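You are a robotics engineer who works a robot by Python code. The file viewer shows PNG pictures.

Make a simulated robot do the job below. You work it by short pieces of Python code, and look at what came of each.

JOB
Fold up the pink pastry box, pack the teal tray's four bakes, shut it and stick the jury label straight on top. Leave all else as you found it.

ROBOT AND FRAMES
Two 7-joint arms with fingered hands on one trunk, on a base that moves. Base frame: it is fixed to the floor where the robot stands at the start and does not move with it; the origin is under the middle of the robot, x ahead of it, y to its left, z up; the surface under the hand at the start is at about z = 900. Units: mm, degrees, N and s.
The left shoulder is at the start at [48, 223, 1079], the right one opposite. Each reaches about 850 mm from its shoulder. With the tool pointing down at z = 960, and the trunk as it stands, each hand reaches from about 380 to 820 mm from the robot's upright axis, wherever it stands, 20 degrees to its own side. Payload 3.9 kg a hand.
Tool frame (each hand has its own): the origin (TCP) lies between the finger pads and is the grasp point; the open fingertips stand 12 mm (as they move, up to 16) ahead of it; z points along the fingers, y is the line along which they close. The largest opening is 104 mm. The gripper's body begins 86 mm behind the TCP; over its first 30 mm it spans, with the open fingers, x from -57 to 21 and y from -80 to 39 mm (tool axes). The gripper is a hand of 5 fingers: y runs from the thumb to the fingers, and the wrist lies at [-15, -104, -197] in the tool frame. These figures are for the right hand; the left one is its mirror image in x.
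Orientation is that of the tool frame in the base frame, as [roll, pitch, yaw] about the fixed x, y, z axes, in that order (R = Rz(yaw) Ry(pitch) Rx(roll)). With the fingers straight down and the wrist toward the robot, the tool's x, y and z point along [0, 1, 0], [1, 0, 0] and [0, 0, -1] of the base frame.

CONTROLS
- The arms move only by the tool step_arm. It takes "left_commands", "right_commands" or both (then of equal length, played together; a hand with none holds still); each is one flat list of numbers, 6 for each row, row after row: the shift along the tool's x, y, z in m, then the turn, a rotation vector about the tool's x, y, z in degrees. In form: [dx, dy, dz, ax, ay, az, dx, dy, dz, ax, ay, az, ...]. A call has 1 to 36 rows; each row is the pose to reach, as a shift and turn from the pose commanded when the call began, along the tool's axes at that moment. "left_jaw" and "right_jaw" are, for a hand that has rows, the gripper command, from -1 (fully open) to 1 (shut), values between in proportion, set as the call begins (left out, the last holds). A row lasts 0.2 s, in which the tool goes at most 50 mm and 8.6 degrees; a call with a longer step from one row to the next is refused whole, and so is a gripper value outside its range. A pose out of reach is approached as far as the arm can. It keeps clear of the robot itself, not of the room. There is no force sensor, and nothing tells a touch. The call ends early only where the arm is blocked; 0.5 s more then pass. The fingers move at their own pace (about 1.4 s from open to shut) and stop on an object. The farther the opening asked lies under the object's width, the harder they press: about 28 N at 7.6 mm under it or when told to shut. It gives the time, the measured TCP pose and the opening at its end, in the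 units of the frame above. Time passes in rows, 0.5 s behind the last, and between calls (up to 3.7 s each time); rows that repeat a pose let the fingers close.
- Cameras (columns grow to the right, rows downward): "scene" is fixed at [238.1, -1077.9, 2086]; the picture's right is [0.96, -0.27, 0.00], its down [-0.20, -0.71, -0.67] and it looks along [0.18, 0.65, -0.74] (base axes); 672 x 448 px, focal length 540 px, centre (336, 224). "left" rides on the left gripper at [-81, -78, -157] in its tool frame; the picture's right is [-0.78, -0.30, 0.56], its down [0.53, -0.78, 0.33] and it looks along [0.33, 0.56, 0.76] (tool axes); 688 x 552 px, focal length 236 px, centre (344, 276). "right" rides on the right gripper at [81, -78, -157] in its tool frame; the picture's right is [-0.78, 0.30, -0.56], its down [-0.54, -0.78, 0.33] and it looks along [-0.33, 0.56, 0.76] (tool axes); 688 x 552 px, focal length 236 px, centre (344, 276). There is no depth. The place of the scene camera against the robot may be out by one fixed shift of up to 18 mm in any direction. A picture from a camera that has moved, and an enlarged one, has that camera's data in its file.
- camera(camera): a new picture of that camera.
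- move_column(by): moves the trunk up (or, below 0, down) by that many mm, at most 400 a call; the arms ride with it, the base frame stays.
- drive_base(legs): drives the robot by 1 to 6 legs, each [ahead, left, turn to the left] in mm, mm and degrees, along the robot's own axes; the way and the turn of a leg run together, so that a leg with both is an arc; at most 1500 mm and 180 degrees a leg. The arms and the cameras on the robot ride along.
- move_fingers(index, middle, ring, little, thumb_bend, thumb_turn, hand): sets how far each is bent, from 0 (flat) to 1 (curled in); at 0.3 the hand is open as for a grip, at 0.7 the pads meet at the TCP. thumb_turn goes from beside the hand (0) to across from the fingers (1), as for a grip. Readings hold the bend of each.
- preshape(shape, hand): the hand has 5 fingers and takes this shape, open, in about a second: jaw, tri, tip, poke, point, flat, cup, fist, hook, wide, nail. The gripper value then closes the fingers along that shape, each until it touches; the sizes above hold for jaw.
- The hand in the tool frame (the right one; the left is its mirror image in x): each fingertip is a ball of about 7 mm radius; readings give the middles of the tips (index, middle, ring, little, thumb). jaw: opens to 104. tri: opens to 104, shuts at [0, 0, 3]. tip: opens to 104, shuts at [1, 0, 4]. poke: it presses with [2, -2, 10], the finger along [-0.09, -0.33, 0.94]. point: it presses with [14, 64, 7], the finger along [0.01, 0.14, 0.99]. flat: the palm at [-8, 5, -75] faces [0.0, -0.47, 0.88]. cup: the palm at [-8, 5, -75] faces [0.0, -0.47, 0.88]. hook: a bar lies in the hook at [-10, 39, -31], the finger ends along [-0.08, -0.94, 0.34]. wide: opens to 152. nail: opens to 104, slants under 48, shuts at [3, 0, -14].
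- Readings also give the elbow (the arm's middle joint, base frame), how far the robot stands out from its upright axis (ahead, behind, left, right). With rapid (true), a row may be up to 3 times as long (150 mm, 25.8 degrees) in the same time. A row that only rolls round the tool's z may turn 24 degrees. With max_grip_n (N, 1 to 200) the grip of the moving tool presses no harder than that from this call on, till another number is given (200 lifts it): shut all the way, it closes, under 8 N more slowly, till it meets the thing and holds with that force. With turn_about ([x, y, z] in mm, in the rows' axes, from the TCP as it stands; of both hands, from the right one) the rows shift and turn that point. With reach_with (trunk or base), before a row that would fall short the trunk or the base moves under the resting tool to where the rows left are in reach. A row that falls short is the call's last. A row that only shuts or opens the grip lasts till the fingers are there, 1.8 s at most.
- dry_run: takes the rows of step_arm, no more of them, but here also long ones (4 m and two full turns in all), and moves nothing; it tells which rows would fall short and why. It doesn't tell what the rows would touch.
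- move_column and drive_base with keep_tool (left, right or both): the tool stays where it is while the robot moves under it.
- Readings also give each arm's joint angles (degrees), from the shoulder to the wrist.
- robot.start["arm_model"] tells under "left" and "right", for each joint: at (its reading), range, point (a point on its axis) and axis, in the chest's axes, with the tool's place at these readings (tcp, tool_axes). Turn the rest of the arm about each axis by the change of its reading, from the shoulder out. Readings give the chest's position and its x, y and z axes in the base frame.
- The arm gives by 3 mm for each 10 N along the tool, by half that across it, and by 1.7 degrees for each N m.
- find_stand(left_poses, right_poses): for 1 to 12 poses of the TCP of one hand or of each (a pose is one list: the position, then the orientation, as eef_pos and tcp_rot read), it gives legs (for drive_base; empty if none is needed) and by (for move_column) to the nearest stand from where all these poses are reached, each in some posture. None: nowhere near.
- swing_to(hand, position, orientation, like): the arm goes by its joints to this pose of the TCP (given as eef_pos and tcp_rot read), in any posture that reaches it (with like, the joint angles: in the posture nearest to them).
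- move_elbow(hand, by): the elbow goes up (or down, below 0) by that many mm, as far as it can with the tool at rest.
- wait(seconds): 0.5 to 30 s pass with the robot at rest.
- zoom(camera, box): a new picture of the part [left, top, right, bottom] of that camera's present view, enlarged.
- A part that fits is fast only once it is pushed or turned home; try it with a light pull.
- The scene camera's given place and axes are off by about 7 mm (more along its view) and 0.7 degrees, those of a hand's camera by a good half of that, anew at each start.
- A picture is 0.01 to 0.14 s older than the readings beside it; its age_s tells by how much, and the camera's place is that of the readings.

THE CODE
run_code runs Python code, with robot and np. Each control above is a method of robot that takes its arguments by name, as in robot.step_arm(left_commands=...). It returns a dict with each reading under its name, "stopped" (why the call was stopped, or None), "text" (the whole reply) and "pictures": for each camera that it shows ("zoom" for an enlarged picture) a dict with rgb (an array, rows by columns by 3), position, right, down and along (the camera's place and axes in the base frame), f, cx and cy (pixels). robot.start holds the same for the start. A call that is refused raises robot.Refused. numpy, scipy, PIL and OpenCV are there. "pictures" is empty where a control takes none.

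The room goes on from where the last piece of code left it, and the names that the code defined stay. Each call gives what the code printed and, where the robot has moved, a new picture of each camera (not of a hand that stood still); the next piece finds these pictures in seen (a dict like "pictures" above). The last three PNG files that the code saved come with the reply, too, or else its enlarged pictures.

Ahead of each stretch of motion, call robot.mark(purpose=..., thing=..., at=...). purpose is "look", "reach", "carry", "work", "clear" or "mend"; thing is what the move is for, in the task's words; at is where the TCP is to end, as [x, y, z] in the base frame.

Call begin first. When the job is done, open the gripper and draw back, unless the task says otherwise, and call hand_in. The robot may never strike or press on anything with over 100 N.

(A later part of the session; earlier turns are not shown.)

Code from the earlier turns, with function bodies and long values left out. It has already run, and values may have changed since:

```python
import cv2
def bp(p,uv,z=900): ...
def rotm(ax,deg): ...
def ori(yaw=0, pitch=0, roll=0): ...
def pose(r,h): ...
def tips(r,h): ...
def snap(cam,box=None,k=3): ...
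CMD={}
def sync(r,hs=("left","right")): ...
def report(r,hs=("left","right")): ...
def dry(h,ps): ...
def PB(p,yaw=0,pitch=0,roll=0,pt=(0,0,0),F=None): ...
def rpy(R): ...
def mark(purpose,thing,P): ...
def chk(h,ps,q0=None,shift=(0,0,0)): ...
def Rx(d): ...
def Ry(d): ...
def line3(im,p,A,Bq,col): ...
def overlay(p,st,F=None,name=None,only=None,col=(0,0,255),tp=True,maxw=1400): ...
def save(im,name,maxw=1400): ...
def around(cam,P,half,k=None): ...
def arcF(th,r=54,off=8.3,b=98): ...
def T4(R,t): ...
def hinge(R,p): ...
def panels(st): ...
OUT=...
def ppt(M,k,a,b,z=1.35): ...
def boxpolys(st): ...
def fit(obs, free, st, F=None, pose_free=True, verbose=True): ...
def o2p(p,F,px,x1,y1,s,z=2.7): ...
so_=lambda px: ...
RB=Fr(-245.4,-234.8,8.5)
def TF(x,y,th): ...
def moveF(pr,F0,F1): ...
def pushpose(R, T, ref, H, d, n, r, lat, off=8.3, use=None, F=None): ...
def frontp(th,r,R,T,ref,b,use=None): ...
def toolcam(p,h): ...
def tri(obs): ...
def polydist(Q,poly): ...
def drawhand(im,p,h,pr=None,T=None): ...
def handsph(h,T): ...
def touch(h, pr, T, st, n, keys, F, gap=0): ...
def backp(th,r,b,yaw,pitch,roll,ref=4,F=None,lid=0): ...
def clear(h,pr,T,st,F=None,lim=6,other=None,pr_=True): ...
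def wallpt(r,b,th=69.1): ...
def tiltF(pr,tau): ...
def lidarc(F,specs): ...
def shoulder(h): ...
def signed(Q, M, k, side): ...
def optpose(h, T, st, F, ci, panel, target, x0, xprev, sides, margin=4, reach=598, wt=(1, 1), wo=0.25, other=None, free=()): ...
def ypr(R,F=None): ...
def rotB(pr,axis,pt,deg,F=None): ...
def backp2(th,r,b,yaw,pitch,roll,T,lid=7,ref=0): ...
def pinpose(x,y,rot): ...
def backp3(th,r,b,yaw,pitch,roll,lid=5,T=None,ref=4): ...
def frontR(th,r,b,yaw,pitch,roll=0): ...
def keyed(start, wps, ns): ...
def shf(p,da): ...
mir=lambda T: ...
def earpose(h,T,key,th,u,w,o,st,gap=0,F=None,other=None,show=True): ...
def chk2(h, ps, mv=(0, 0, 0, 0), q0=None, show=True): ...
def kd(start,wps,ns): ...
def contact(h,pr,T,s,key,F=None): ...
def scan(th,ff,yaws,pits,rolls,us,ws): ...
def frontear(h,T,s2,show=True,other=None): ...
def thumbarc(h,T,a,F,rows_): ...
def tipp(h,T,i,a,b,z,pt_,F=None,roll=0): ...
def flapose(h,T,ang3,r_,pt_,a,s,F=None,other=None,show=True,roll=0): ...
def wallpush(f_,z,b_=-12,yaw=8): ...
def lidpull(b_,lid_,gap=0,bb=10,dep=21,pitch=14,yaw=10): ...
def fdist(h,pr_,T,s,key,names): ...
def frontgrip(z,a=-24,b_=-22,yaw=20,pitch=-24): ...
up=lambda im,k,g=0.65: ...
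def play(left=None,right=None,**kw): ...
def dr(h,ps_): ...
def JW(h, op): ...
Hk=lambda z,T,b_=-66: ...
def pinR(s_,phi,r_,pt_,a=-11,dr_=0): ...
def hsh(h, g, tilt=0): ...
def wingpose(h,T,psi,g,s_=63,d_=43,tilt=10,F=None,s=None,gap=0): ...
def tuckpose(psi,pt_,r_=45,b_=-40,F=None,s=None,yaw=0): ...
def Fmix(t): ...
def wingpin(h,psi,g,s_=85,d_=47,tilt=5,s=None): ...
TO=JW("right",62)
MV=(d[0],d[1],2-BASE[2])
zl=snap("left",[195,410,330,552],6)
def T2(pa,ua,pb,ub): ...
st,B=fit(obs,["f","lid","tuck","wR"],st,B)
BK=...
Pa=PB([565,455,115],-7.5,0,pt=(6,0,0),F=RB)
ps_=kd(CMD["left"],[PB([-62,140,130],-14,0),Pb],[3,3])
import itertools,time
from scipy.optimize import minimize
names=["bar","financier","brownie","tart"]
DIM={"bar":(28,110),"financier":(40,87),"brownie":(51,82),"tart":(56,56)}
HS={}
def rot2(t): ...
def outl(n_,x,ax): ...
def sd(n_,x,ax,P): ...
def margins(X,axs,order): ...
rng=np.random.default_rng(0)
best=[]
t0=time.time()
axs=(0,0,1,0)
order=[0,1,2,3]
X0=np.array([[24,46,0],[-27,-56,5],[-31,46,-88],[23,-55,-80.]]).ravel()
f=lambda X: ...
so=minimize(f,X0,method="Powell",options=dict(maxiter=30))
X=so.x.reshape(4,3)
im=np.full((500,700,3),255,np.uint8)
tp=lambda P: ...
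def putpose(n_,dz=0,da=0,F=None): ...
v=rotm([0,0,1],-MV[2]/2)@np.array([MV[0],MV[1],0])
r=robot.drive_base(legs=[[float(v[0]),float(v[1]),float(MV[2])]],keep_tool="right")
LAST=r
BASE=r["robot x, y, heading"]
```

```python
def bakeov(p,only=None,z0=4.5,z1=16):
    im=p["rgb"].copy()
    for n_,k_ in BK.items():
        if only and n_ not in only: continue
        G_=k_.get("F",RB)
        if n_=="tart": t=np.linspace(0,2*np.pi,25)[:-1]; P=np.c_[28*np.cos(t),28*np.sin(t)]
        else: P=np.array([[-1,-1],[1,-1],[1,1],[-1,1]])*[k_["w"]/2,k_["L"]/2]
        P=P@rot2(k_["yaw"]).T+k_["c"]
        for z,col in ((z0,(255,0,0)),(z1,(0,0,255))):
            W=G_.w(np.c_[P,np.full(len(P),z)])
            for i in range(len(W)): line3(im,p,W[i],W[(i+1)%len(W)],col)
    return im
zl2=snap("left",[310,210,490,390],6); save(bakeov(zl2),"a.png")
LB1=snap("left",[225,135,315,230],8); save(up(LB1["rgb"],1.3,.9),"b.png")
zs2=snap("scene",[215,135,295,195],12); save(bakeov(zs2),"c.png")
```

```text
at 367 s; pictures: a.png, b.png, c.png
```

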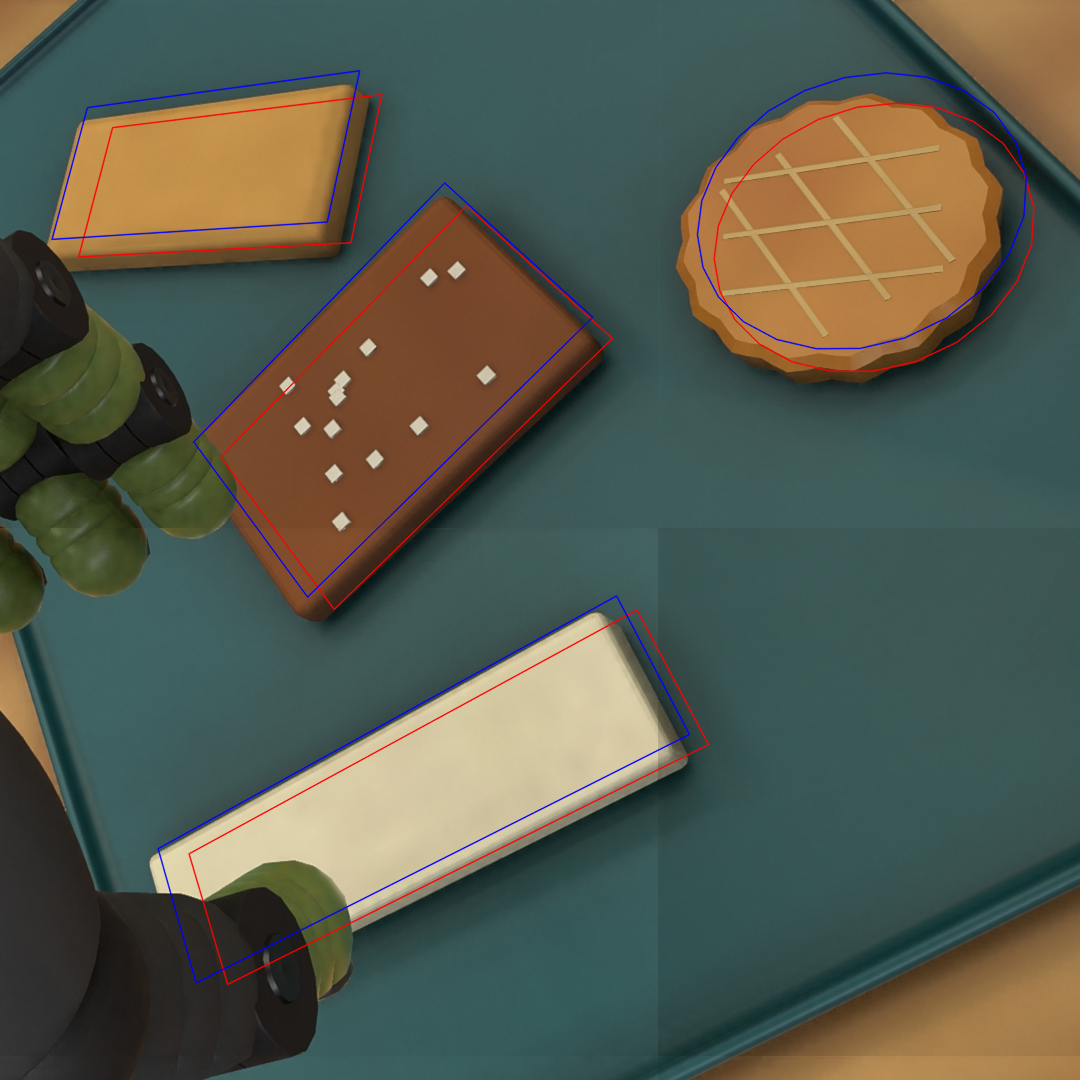

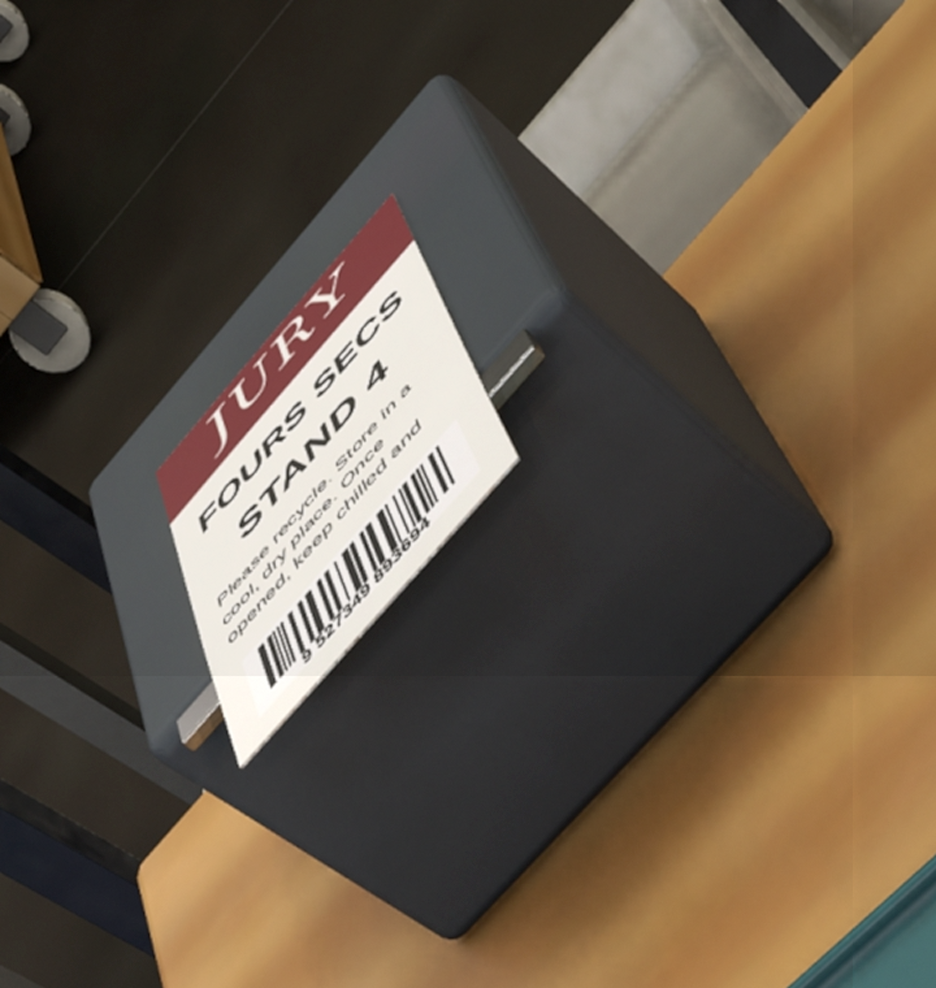

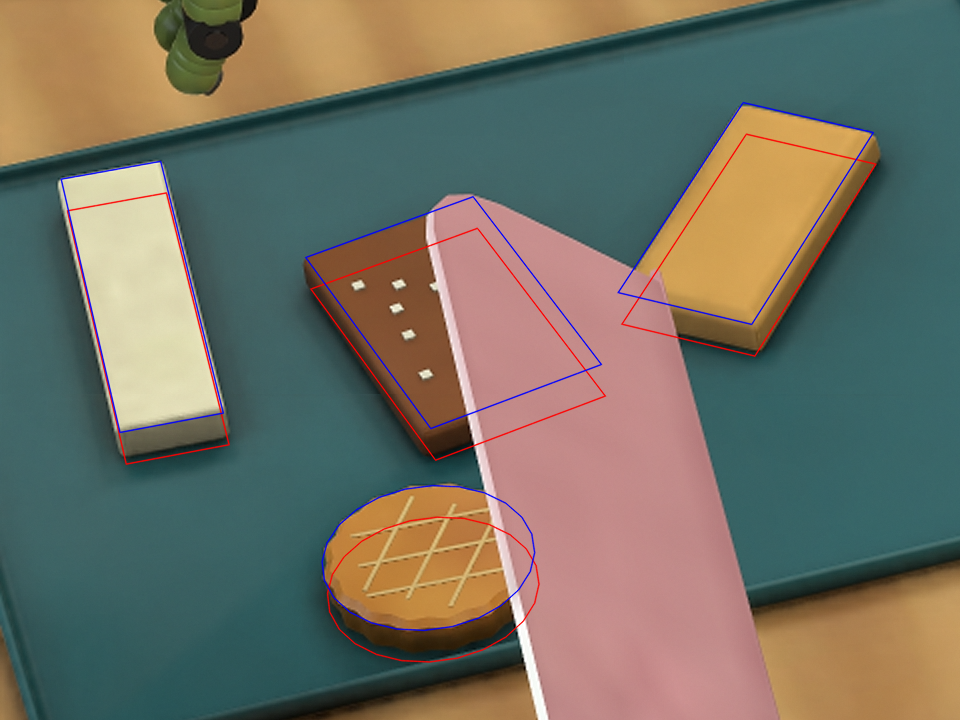

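```python
k=1.2
for ul,u2 in (((493,562),(486,375)),((452,657),(419,425)),((413,834),(341,521)),((443,420),(456,270)),((703,260),(832,222)),((692,843),(619,625)),((645,872),(597,614))): print(T2(zl,np.array(ul)/k,zl2,u2))
for nm,pts,z in (("bar",[(150,860),(598,612),(672,752)],15),("brownie",[(196,455),(441,195),(588,332),(300,612)],14),("fin",[(79,122),(348,85),(318,238),(47,250)],14),("tart",[(832,222)],16)):
    Q=np.array([RB.l(bp(zl2,u,900+z)) for u in pts]); print(nm,Q[:,:2].round().tolist(),Q.mean(0).round(1),np.linalg.norm(Q-np.roll(Q,1,0),axis=1).round())
```

```text
(array([640.9, 409.9,   8.9]), array([ 0.2,  0.1, -0.1, -0.2]))
(array([642. , 427.9,   8.5]), array([ 0.2,  0.2, -0.1, -0.3]))
(array([635.7, 454.1,   8. ]), array([ 0.2,  0.1, -0.1, -0.2]))
(array([667. , 401.6,   8.6]), array([ 0.1,  0.1, -0.1, -0.1]))
(array([619. , 340.1,   9.8]), array([ 0.3,  0.2, -0.2, -0.4]))
(array([584.4, 418.9,  -1.7]), array([ 0.5,  0.3, -0.2, -0.6]))
(array([584.8, 419.5,   8.4]), array([ 0.5,  0.4, -0.2, -0.6]))
bar [[596.0, 526.0], [582.0, 418.0], [553.0, 422.0]] [576.9 455.4  15. ] [113. 109.  28.]
brownie [[670.0, 475.0], [681.0, 394.0], [630.0, 388.0], [621.0, 470.0]] [650.6 431.7  14. ] [50. 82. 51. 83.]
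fin [[785.0, 459.0], [726.0, 395.0], [696.0, 422.0], [755.0, 485.0]] [740.4 440.3  14. ] [39. 87. 41. 87.]
tart [[615.0, 341.0]] [615.3 341.2  16. ] [0.]
at 367 s; pictures: none, as the robot has not moved
```

```python
BK["bar"]["c"]=(574.7,474); BK["brownie"]["c"]=(651,431.5); BK["financier"]["c"]=(740.5,439.5); BK["tart"]["c"]=(615.3,340.5)
def pickpose(n_,z=14.5): k_=BK[n_]; return PB([*k_["c"],z],k_["yaw"],0,pt=(6,0,0),F=RB)
Pk=pickpose("bar")
ps_=kd(CMD["left"],[pickpose("bar",48),pickpose("bar",24),Pk],[2,2,2]); print(dr("left",ps_))
mark("reach","white bar on the tray",Pk[0])
r=play(left=ps_)
print(RB.l(tips(r,"left")).round(1))
z_=snap("left",[270,230,420,420],6); save(bakeov(z_,["bar"],3.5,14.5),"a.png"); zs2=snap("scene",[205,135,255,185],12); save(up(zs2["rgb"],1.5,.8),"c.png")
```

```text
every row is in reach
t 368.3 stopped None
left B: [-34.6 387.2  17. ] err [-1.8  0.3  2.5] rot err [ 0.2 -0.2 -0. ] w 44.6 bend [0.52, 0.53, 0.52, 0.53, 0.53, 1.0] q [ 66  79 -75 115  56 -54  45]
right B: [  63.9 -258.9  194.2] err [-0.1 -0.4 -0.1] rot err [0. 0. 0.] w 62.5 bend [0.46, 0.46, 0.46, 0.45, 0.46, 1.0] q [ 17  48   1 127  34 -61 101]
[[601.5 459.1  13. ]
 [602.8 475.9  13. ]
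 [606.3 491.6  17.3]
 [609.5 505.7  29.4]
 [541.8 472.3  13.8]]
at 368 s; pictures: scene, left, a.png, c.png
```

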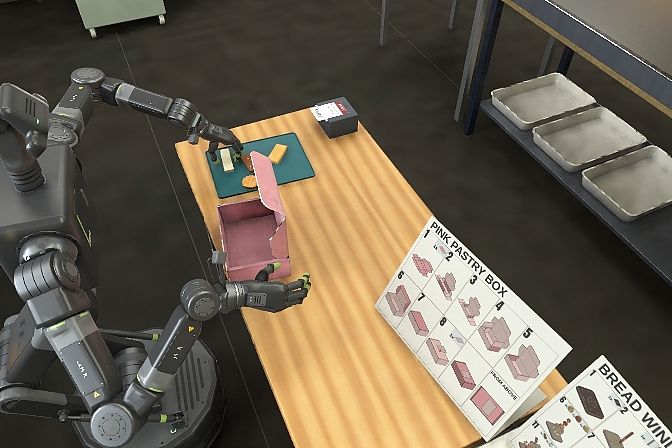

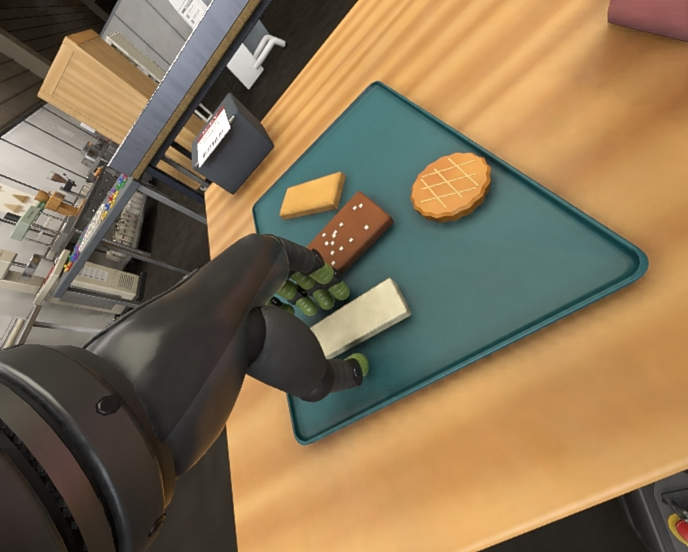

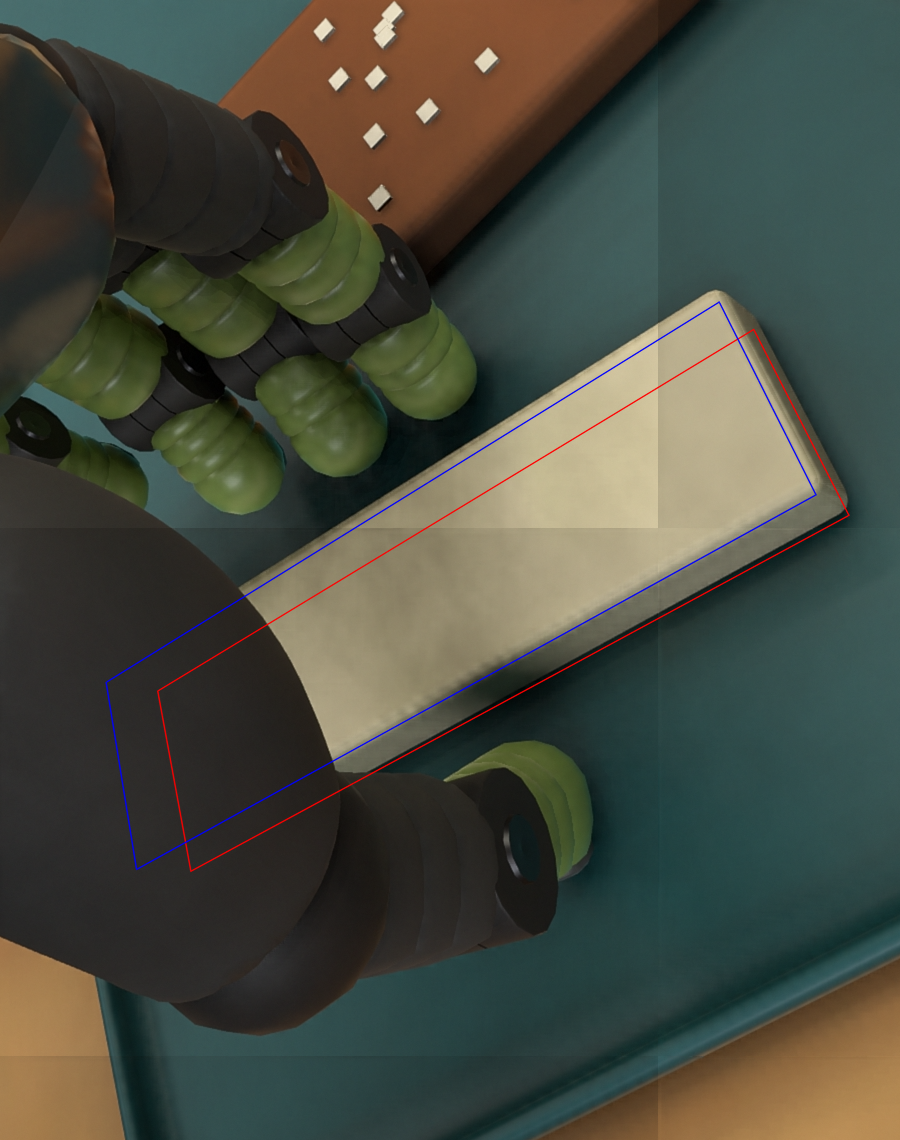

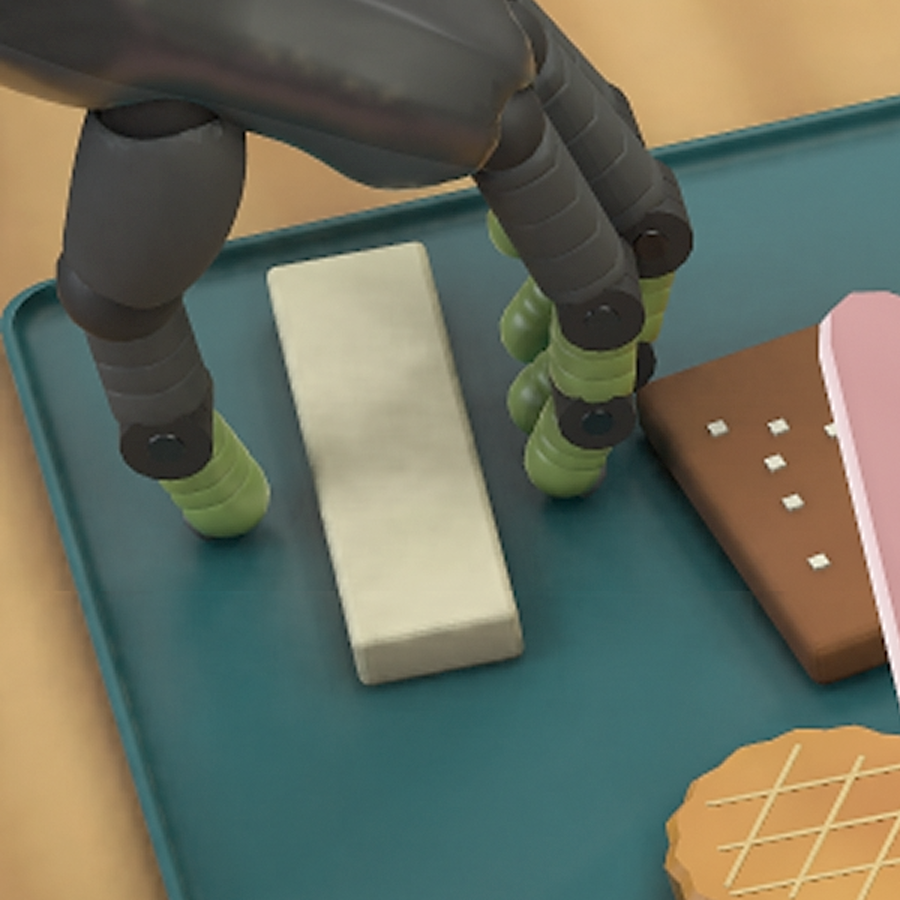

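```python
Pk=pickpose("bar",15.5); Pk=(Pk[0]+RB.R@np.array([1.5,0,0]),Pk[1])
r=play(left=[Pk]*2,left_jaw=1,max_grip_n=7)
print(RB.l(tips(r,"left")).round(1))
if 22<r["left_width"]<33:
    mark("carry","white bar",putpose("bar")[0])
    lift=[(Pk[0]+np.array([0,0,dz]),Pk[1]) for dz in (7,18,36)]
    r=play(left=lift)
z_=snap("left",[270,230,420,420],6); save(z_["rgb"],"a.png"); zs2=snap("scene",[205,125,255,185],12); save(up(zs2["rgb"],1.3,.8),"c.png")
```

```text
t 369.2 stopped None
left B: [-33.5 386.2  16.7] err [-2.2 -1.   1.2] rot err [ 0.2 -0.2 -0.1] w 24.9 bend [0.59, 0.6, 0.6, 0.61, 0.6, 1.0] q [ 66  78 -74 115  56 -54  45]
right B: [  64.8 -258.1  194.7] err [0.8 0.4 0.4] rot err [0.1 0.1 0.1] w 62.5 bend [0.46, 0.46, 0.46, 0.45, 0.46, 1.0] q [ 17  48   1 127  34 -61 101]
[[592.5 458.4  12.1]
 [594.4 475.5  12.5]
 [596.1 490.8  17.4]
 [600.2 507.5  28.9]
 [550.2 470.8  13.6]]
t 370.5 stopped None
left B: [-33.4 386.7  50.5] err [-2.1 -0.5 -1. ] rot err [ 0.2  0.  -0. ] w 22.6 bend [0.61, 0.62, 0.63, 0.65, 0.61, 1.0] q [ 69  79 -72 116  60 -59  42]
right B: [  65.1 -257.9  194.6] err [1.1 0.6 0.3] rot err [0. 0. 0.] w 62.5 bend [0.46, 0.46, 0.46, 0.45, 0.46, 1.0] q [ 17  48   1 127  34 -61 101]
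at 370 s; pictures: scene, left, a.png, c.png
```

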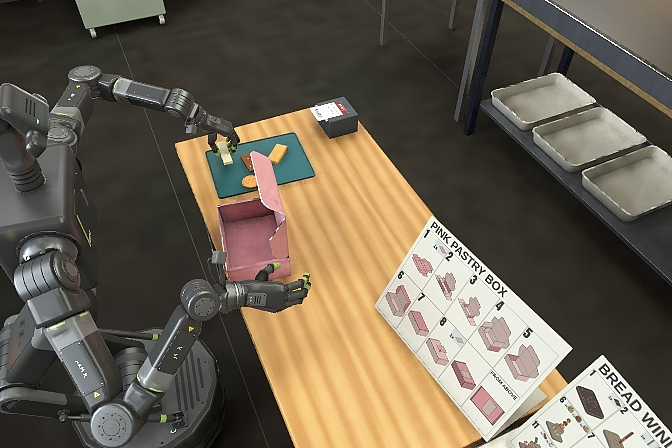

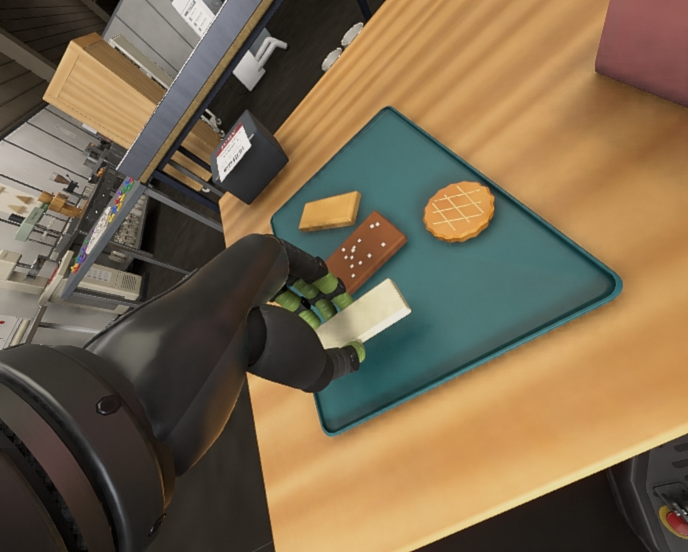

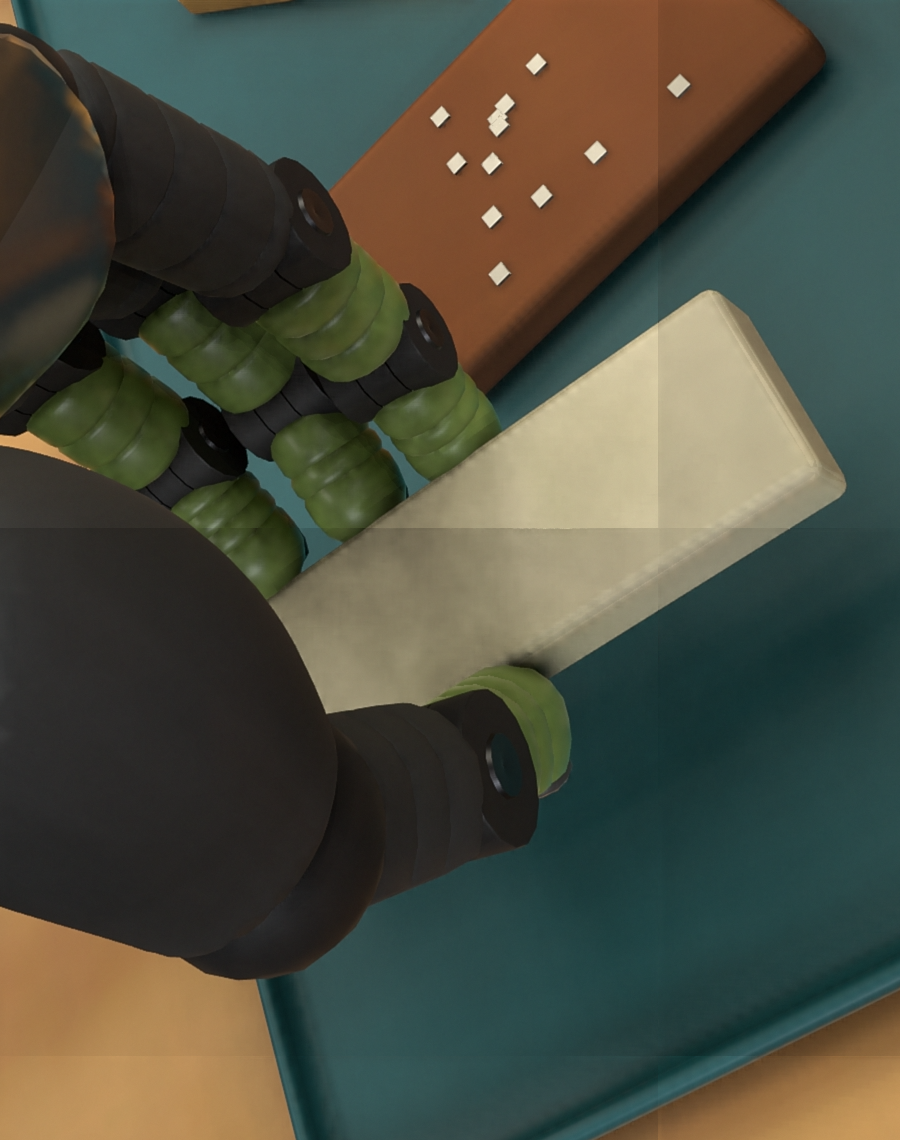

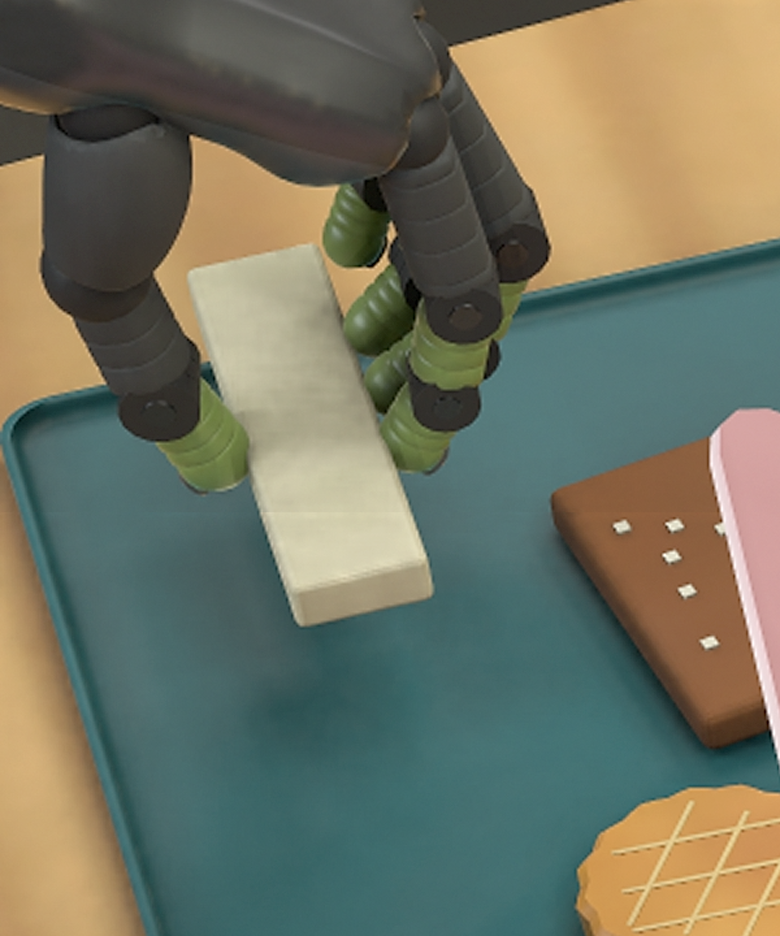

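```python
CMD["left"]=pose(LAST,"left")
def objclear(n_,P,s=None):
    k_=BK[n_]; t=np.linspace(-1,1,9); pts=np.array([[6+u*k_["L"]/2,v*k_["w"]/2,z] for u in t for v in t for z in (1,12) if max(abs(u),abs(v))==1])
    if n_=="tart": t=np.linspace(0,6.283,24); pts=np.array([[6+28*np.cos(u),28*np.sin(u),z] for u in t for z in (1,12)])
    Q=B.l(pts@P[1].T+P[0]); o=[]
    for k,M in panels(s or st).items():
        if k!="base": o.append((round(float(polydist((Q-M[:3,3])@M[:3,:3],OUT[k]).min()),1),k))
    return min(o)
def chkpath(n_,ps_,op):
    for P in ps_:
        o=[x for x in clear("left",P,JW("left",op),st,lim=18,pr_=False,other=(pose(LAST,"right"),TO)) if x[2] not in ("table","base+")][:3]
        print(B.l(P[0]).round(),o,objclear(n_,P) if n_ else "")
    print(chk2("left",ps_,show=False),dr("left",ps_))
Pp=putpose("bar"); Rr=Pp[1]
W=[PB([-42,320,95],2,0),PB([-38,190,110],2,0),PB([-14,70,108],2,0),(B.w([10,42,80]),Rr),(B.w([24,40,40]),Rr)]
ps_=kd(CMD["left"],W,[3,3,3,2,2]); chkpath("bar",ps_,26)
```

```text
[-38. 371.  69.] [] (184.8, 'wL')
[-41. 348.  85.] [] (161.6, 'wL')
[-42. 320.  95.] [] (136.9, 'wL')
[-41. 283. 102.] [] (108.3, 'wL')
[-40. 236. 108.] [] (65.4, 'pL')
[-38. 190. 110.] [] (27.8, 'pL')
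[-33. 145. 110.] [] (21.6, 'pL')
[-24. 101. 109.] [] (20.9, 'pL')
[-14.  70. 108.] [] (19.8, 'pL')
[-2. 51. 98.] [] (9.7, 'iL')
[10. 42. 80.] [] (11.6, 'iL')
[18. 41. 62.] [] (13.2, 'iL')
[24. 40. 40.] [(13.1, 'middle1', 'b+'), (13.2, 'middle1', 'lid+')] (13.9, 'iL')
[25, 22, 20, 18, 17, 18, 20, 24, 29, 31, 30, 30, 30] every row is in reach
at 370 s; pictures: scene
```

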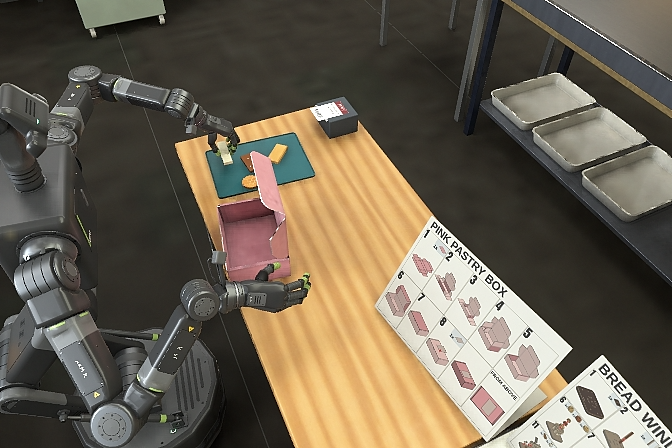

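```python
BK["bar"]["to"]=(27,45,-1,-6); Pp=putpose("bar"); Rr=Pp[1]
W=[PB([-42,320,95],1,0),PB([-38,190,110],0,0),PB([-16,66,110],-1,0),(B.w([8,38,84]),Rr),(B.w([25,39,30]),Rr)]
ps_=kd(CMD["left"],W,[3,3,3,2,3])
mark("carry","white bar",Pp[0])
r=play(left=ps_)
pl=snap("left"); zs2=snap("scene",[205,175,305,290],8)
save(up(overlay(pl,st,only=["f","b","iL","iR","lid"]),2),"a.png"); save(up(overlay(zs2,st,only=["f","b","iL","iR"]),1,.7),"c.png")
```

```text
t 373.7 stopped None
left B: [26.9 38.2 30.5] err [ 1.9 -0.8  0.5] rot err [-0.   0.1  0.1] w 23.3 bend [0.61, 0.62, 0.63, 0.65, 0.6, 1.0] q [ 76  23 -85 107  34 -85  80]
right B: [  65.7 -260.4  194. ] err [ 1.7 -1.9 -0.3] rot err [0.1 0.1 0.1] w 62.5 bend [0.46, 0.46, 0.46, 0.45, 0.46, 1.0] q [ 17  48   1 126  34 -61 101]
at 374 s; pictures: scene, left, a.png, c.png
```

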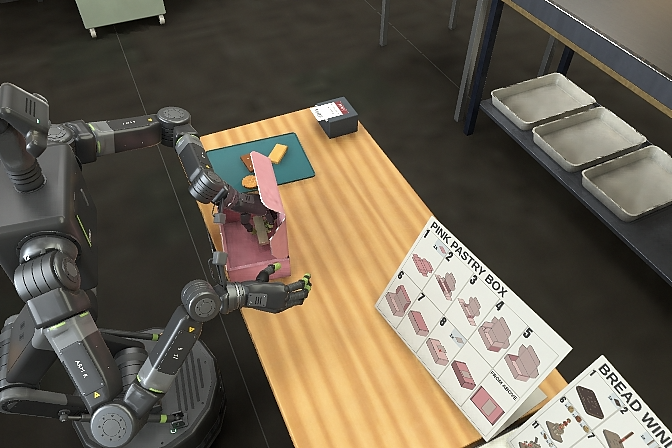

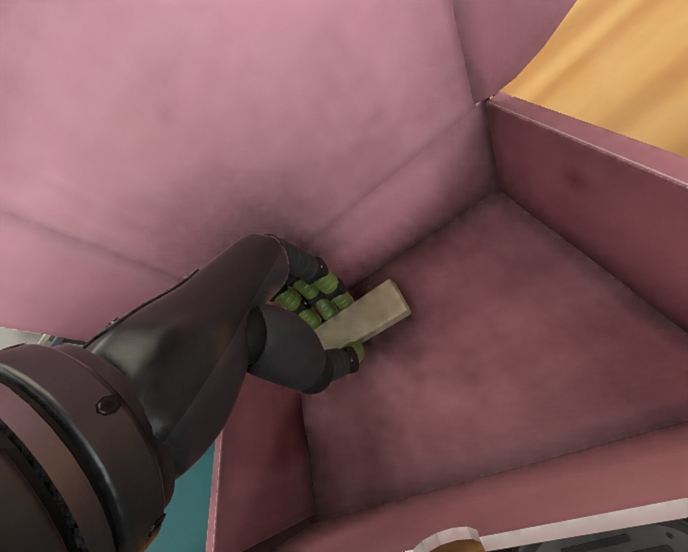

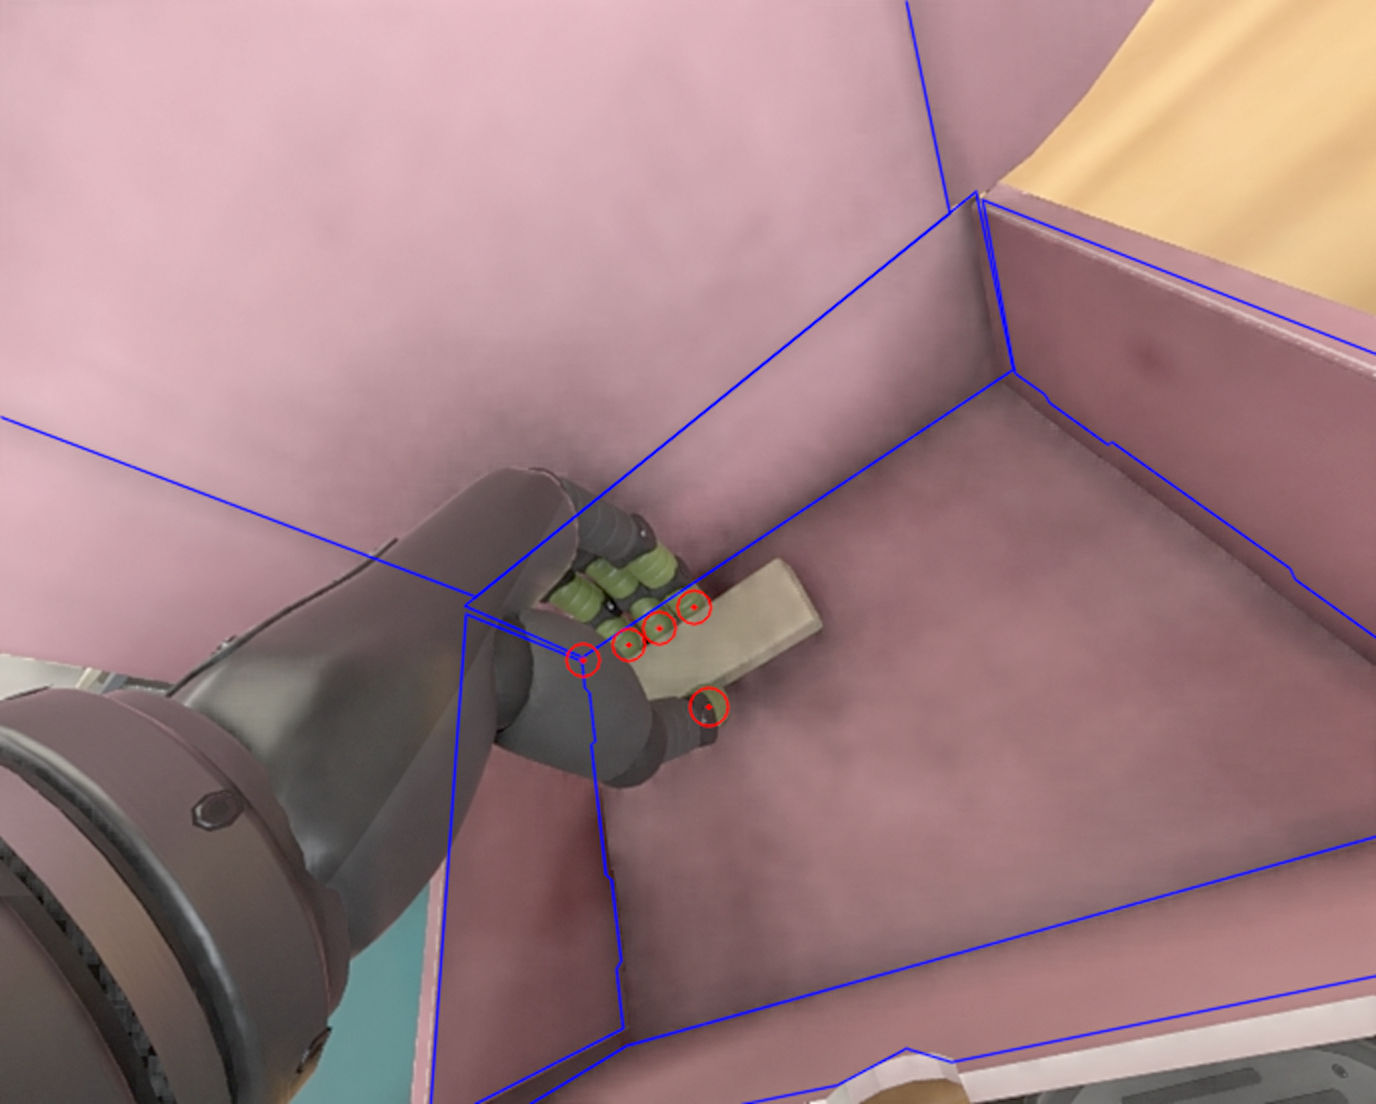

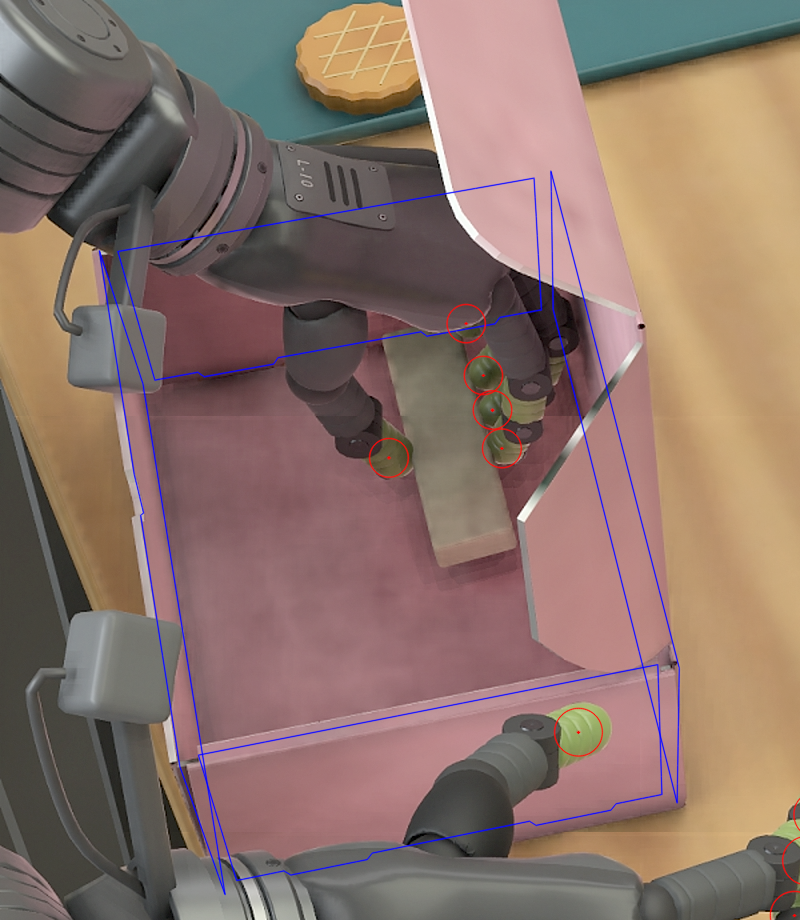

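```python
Pp=putpose("bar",dz=-1.2,da=-1.5)
r=play(left=kd(CMD["left"],[Pp],[2]))
mark("clear","white bar",Pp[0]+np.array([0,0,90]))
r=play(left=[Pp],left_jaw=0.27)
Pk=pickpose("financier",16.5)
W=[(B.w([18,40,50]),Pp[1]),PB([-12,55,104],-3,0),PB([-25,190,115],-8,0),PB([20,320,100],-22,0),pickpose("financier",58)]
ps_=kd(CMD["left"],W,[2,2,3,3,3]); chkpath(None,ps_,45)
```

```text
t 374.5 stopped None
left B: [25.9 38.  17.5] err [ 1.2 -1.   1.5] rot err [-0.   0.1  0.1] w 23.1 bend [0.61, 0.62, 0.63, 0.65, 0.6, 1.0] q [ 75  23 -85 107  32 -84  80]
right B: [  65.6 -260.3  194. ] err [ 1.6 -1.8 -0.3] rot err [0.1 0.1 0.1] w 62.5 bend [0.46, 0.46, 0.46, 0.45, 0.46, 1.0] q [ 17  48   1 126  34 -61 101]
t 376.8 stopped None
left B: [25.9 38.6 18.8] err [ 1.2 -0.4  2.8] rot err [-0.   0.1  0.1] w 39.3 bend [0.55, 0.56, 0.55, 0.56, 0.55, 1.0] q [ 75  23 -85 107  32 -84  80]
right B: [  65.6 -260.5  194. ] err [ 1.6 -2.  -0.3] rot err [0.1 0.1 0.1] w 62.5 bend [0.46, 0.46, 0.46, 0.45, 0.46, 1.0] q [ 17  48   1 126  34 -61 101]
[23. 39. 31.] [(6.8, 'middle1', 'b+'), (8.5, 'middle1', 'lid+')] 
[18. 40. 50.] [(11.8, 'middle1', 'lid+'), (15.1, 'middle2', 'b+')] 
[ 3. 45. 81.] [] 
[-12.  55. 104.] [] 
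[-17.  76. 109.] [] 
[-21. 112. 112.] [] 
[-24. 153. 114.] [(17.8, 'ring1', 'wL+')] 
[-25. 190. 115.] [] 
[-21. 225. 114.] [] 
[-11. 261. 110.] [] 
[  4. 294. 105.] [] 
[ 20. 320. 100.] [] 
[ 40. 340.  93.] [] 
[ 66. 357.  83.] [] 
[ 98. 372.  71.] [] 
[133. 381.  58.] [] 
[32, 31, 32, 30, 27, 24, 22, 21, 23, 27, 33, 40, 47, 51, 50, 48] every row is in reach
at 377 s; pictures: scene, left
```

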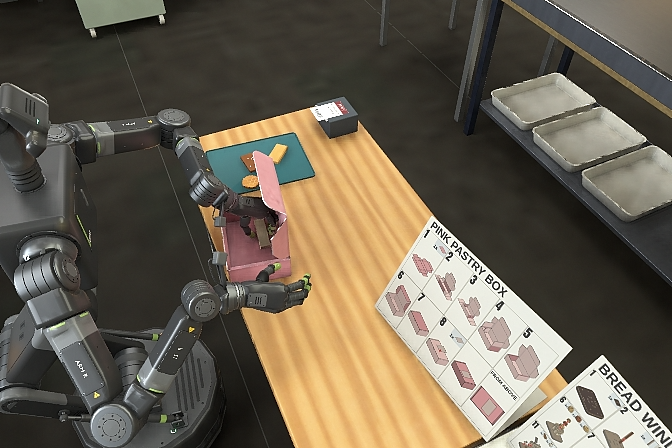

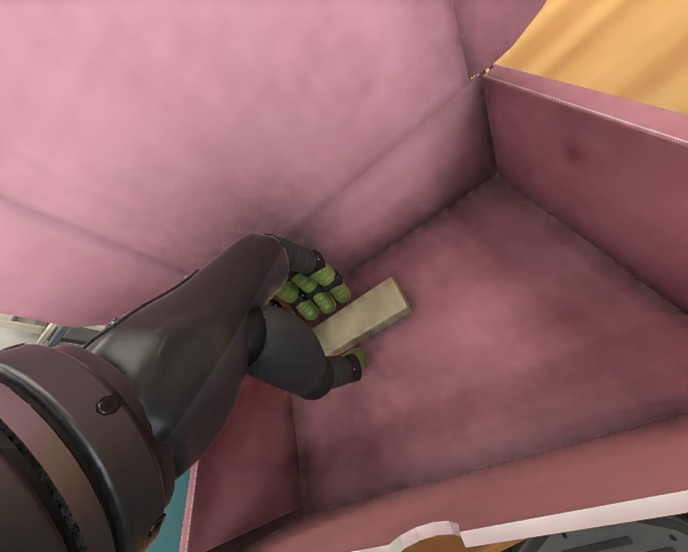

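```python
Pk=pickpose("financier",15.5)
W=[(B.w([16,40,50]),Pp[1]),PB([-18,55,104],-3,0),PB([-32,190,115],-8,0),PB([15,320,100],-22,0),pickpose("financier",58),pickpose("financier",26),Pk]
ps_=kd(CMD["left"],W,[2,2,3,3,3,2,1])
mark("reach","financier on the tray",Pk[0])
r=play(left=ps_,left_jaw=-0.05)
print(RB.l(tips(r,"left")).round(1))
z_=snap("left",[270,230,420,420],6); save(bakeov(z_,["financier"],5,16),"a.png")
LB2=snap("left"); zs2=snap("scene",[205,175,305,290],8); save(up(overlay(zs2,st,only=["f","b","iL","iR"]),1,.7),"c.png")
```

```text
t 381.5 stopped None
left B: [134.5 382.2  15.7] err [1.6 1.3 0.2] rot err [-0.3  0.3 -0. ] w 54.4 bend [0.5, 0.49, 0.49, 0.49, 0.49, 1.0] q [ 74  48 -68  59  95 -58 -33]
right B: [  65.6 -259.5  193.7] err [ 1.6 -1.  -0.6] rot err [0.  0.2 0.1] w 62.5 bend [0.46, 0.46, 0.46, 0.45, 0.46, 1.0] q [ 18  48   1 127  34 -61 101]
[[758.5 408.2  12.1]
 [771.5 420.7  11.7]
 [780.8 432.9  15.5]
 [794.6 442.5  27.8]
 [712.4 459.1  12.6]]
at 382 s; pictures: scene, left, a.png, c.png
```

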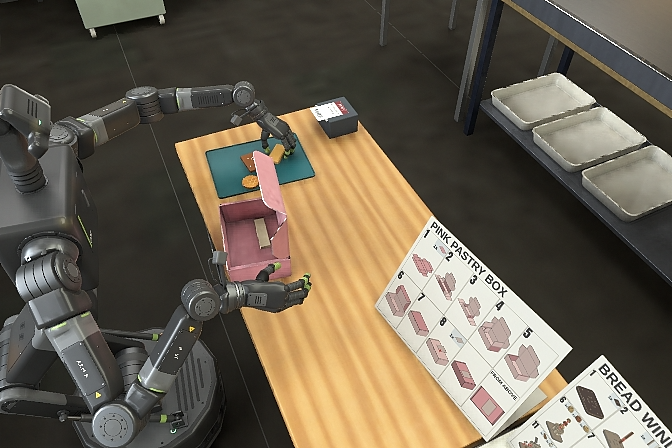

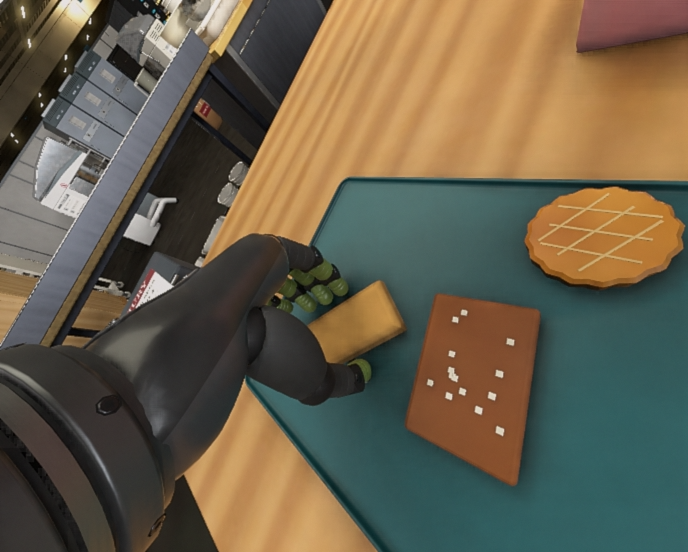

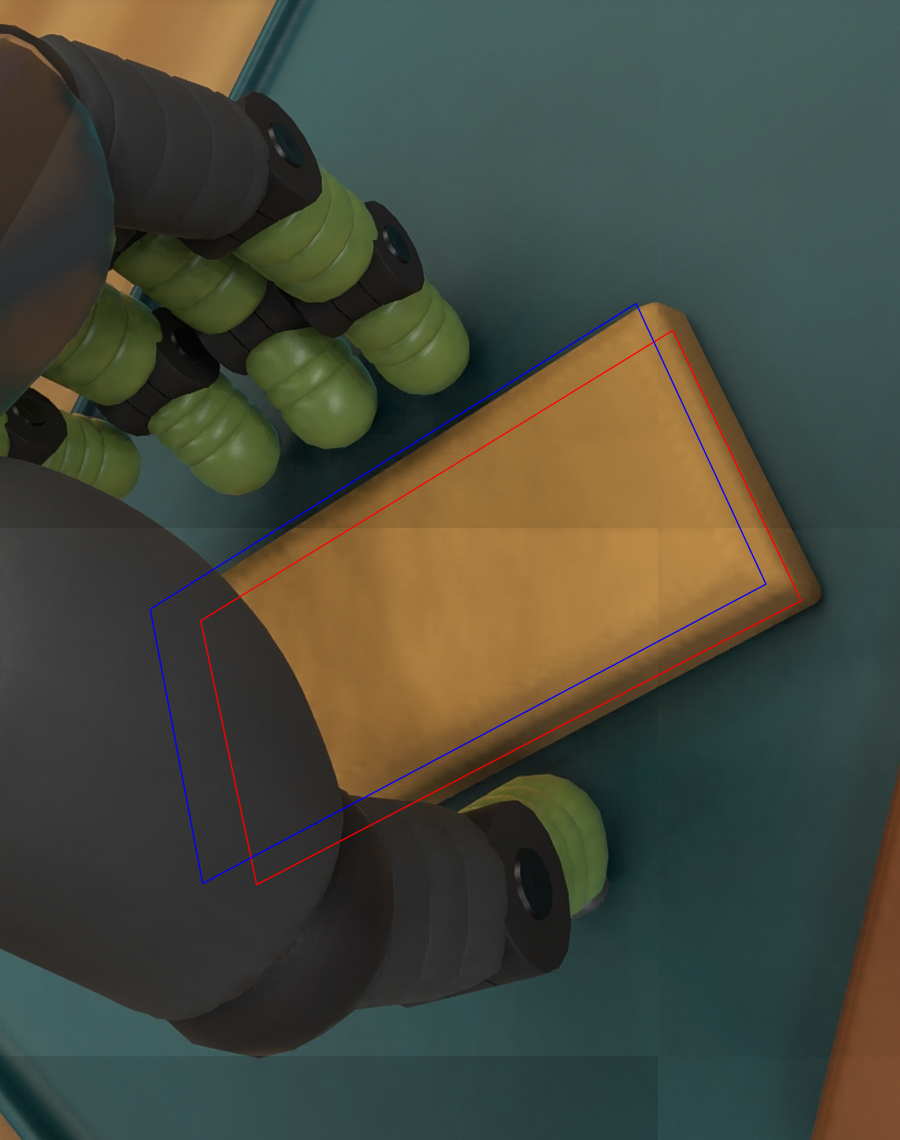

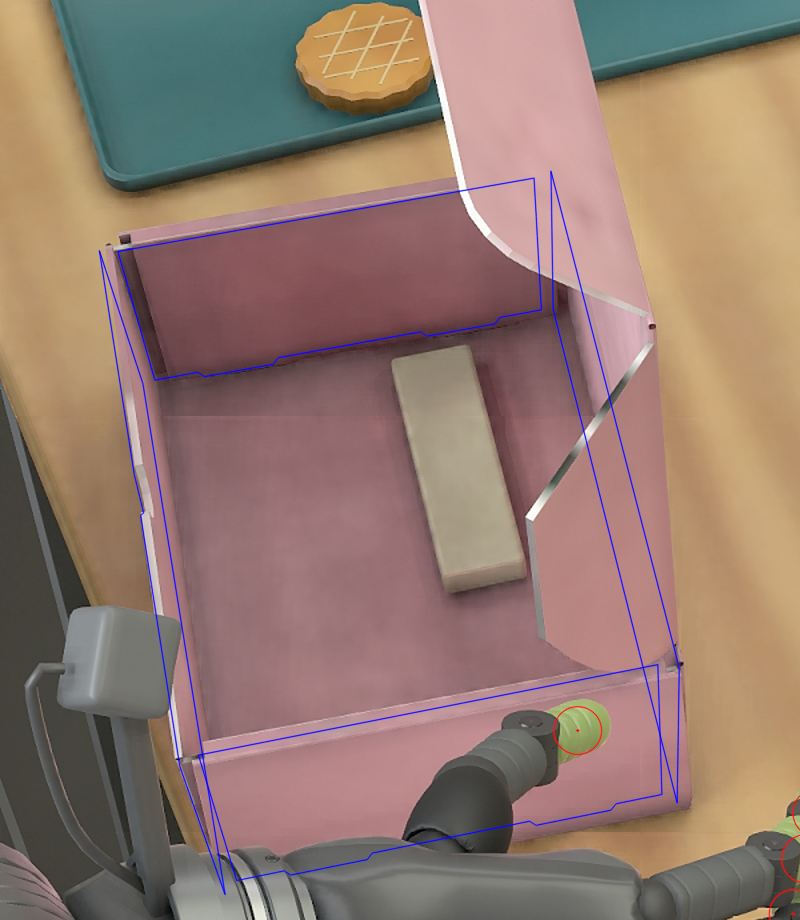

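```python
obs=[(zs2,(177,757),"f",-151.7,-120.6,0),(zs2,(109,246),"f",-151.7,120.6,0),(zs2,(146,512),"f",-151.7,-9.5,0),(zs2,(692,805),"sR",80,-123.5,-1.35),(zs2,(191,763),"sR",-80,-197,-1.35),(zs2,(120,235),"sL",-80,197,-1.35),(zs2,(530,517),"wR",277.4,-176,0),(zs2,(651,344),"wR",300,-112,0)]
st,B=fit(obs,["f","lid"],st,B)
print("bar",[B.l(bp(zs2,u,913.7))[:2].round() for u in ((392,358),(469,345),(523,561),(446,576))])
Pk=(CMD["left"][0]+RB.R@np.array([-1,-.5,0]),CMD["left"][1])
r=play(left=[Pk]*2,left_jaw=1,max_grip_n=7)
if 34<r["left_width"]<46:
    mark("carry","financier",putpose("financier")[0])
    r=play(left=[(Pk[0]+np.array([0,0,dz]),Pk[1]) for dz in (7,18,36)])
z_=snap("left",[270,230,420,420],6); save(z_["rgb"],"a.png")
```

```text
pose [283.6 -72.5] -1.65 {'f': 85.8, 'lid': 4.5} res [ 0.6  0.7 -0.4 -1.  -0.6 -1.4 -0.3  1.1  0.8  0.6 -0.5 -0.9 -0.   1.3  0.4 -0.7]
bar [array([ 9., 97.]), array([38., 97.]), array([ 41., -12.]), array([ 13., -12.])]
t 382.4 stopped None
left B: [123.4 381.8  16. ] err [0.2 1.9 0.5] rot err [-0.2  0.2 -0. ] w 39.9 bend [0.56, 0.56, 0.57, 0.57, 0.54, 1.0] q [ 74  48 -68  60  95 -58 -32]
right B: [  65.4 -260.6  193.7] err [ 1.4 -1.  -0.6] rot err [0.  0.2 0.1] w 62.5 bend [0.46, 0.46, 0.46, 0.45, 0.46, 1.0] q [ 18  48   1 127  34 -61 101]
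t 383.5 stopped None
left B: [124.4 382.3  51.1] err [ 1.1  2.4 -0.4] rot err [-0.2  0.2  0.1] w 35.8 bend [0.57, 0.56, 0.6, 0.6, 0.55, 1.0] q [ 77  49 -68  61  94 -62 -30]
right B: [  65.4 -260.5  193.8] err [ 1.4 -0.9 -0.5] rot err [0.  0.2 0.1] w 62.5 bend [0.46, 0.46, 0.46, 0.45, 0.46, 1.0] q [ 18  48   1 127  34 -61 101]
at 384 s; pictures: scene, left, a.png
```

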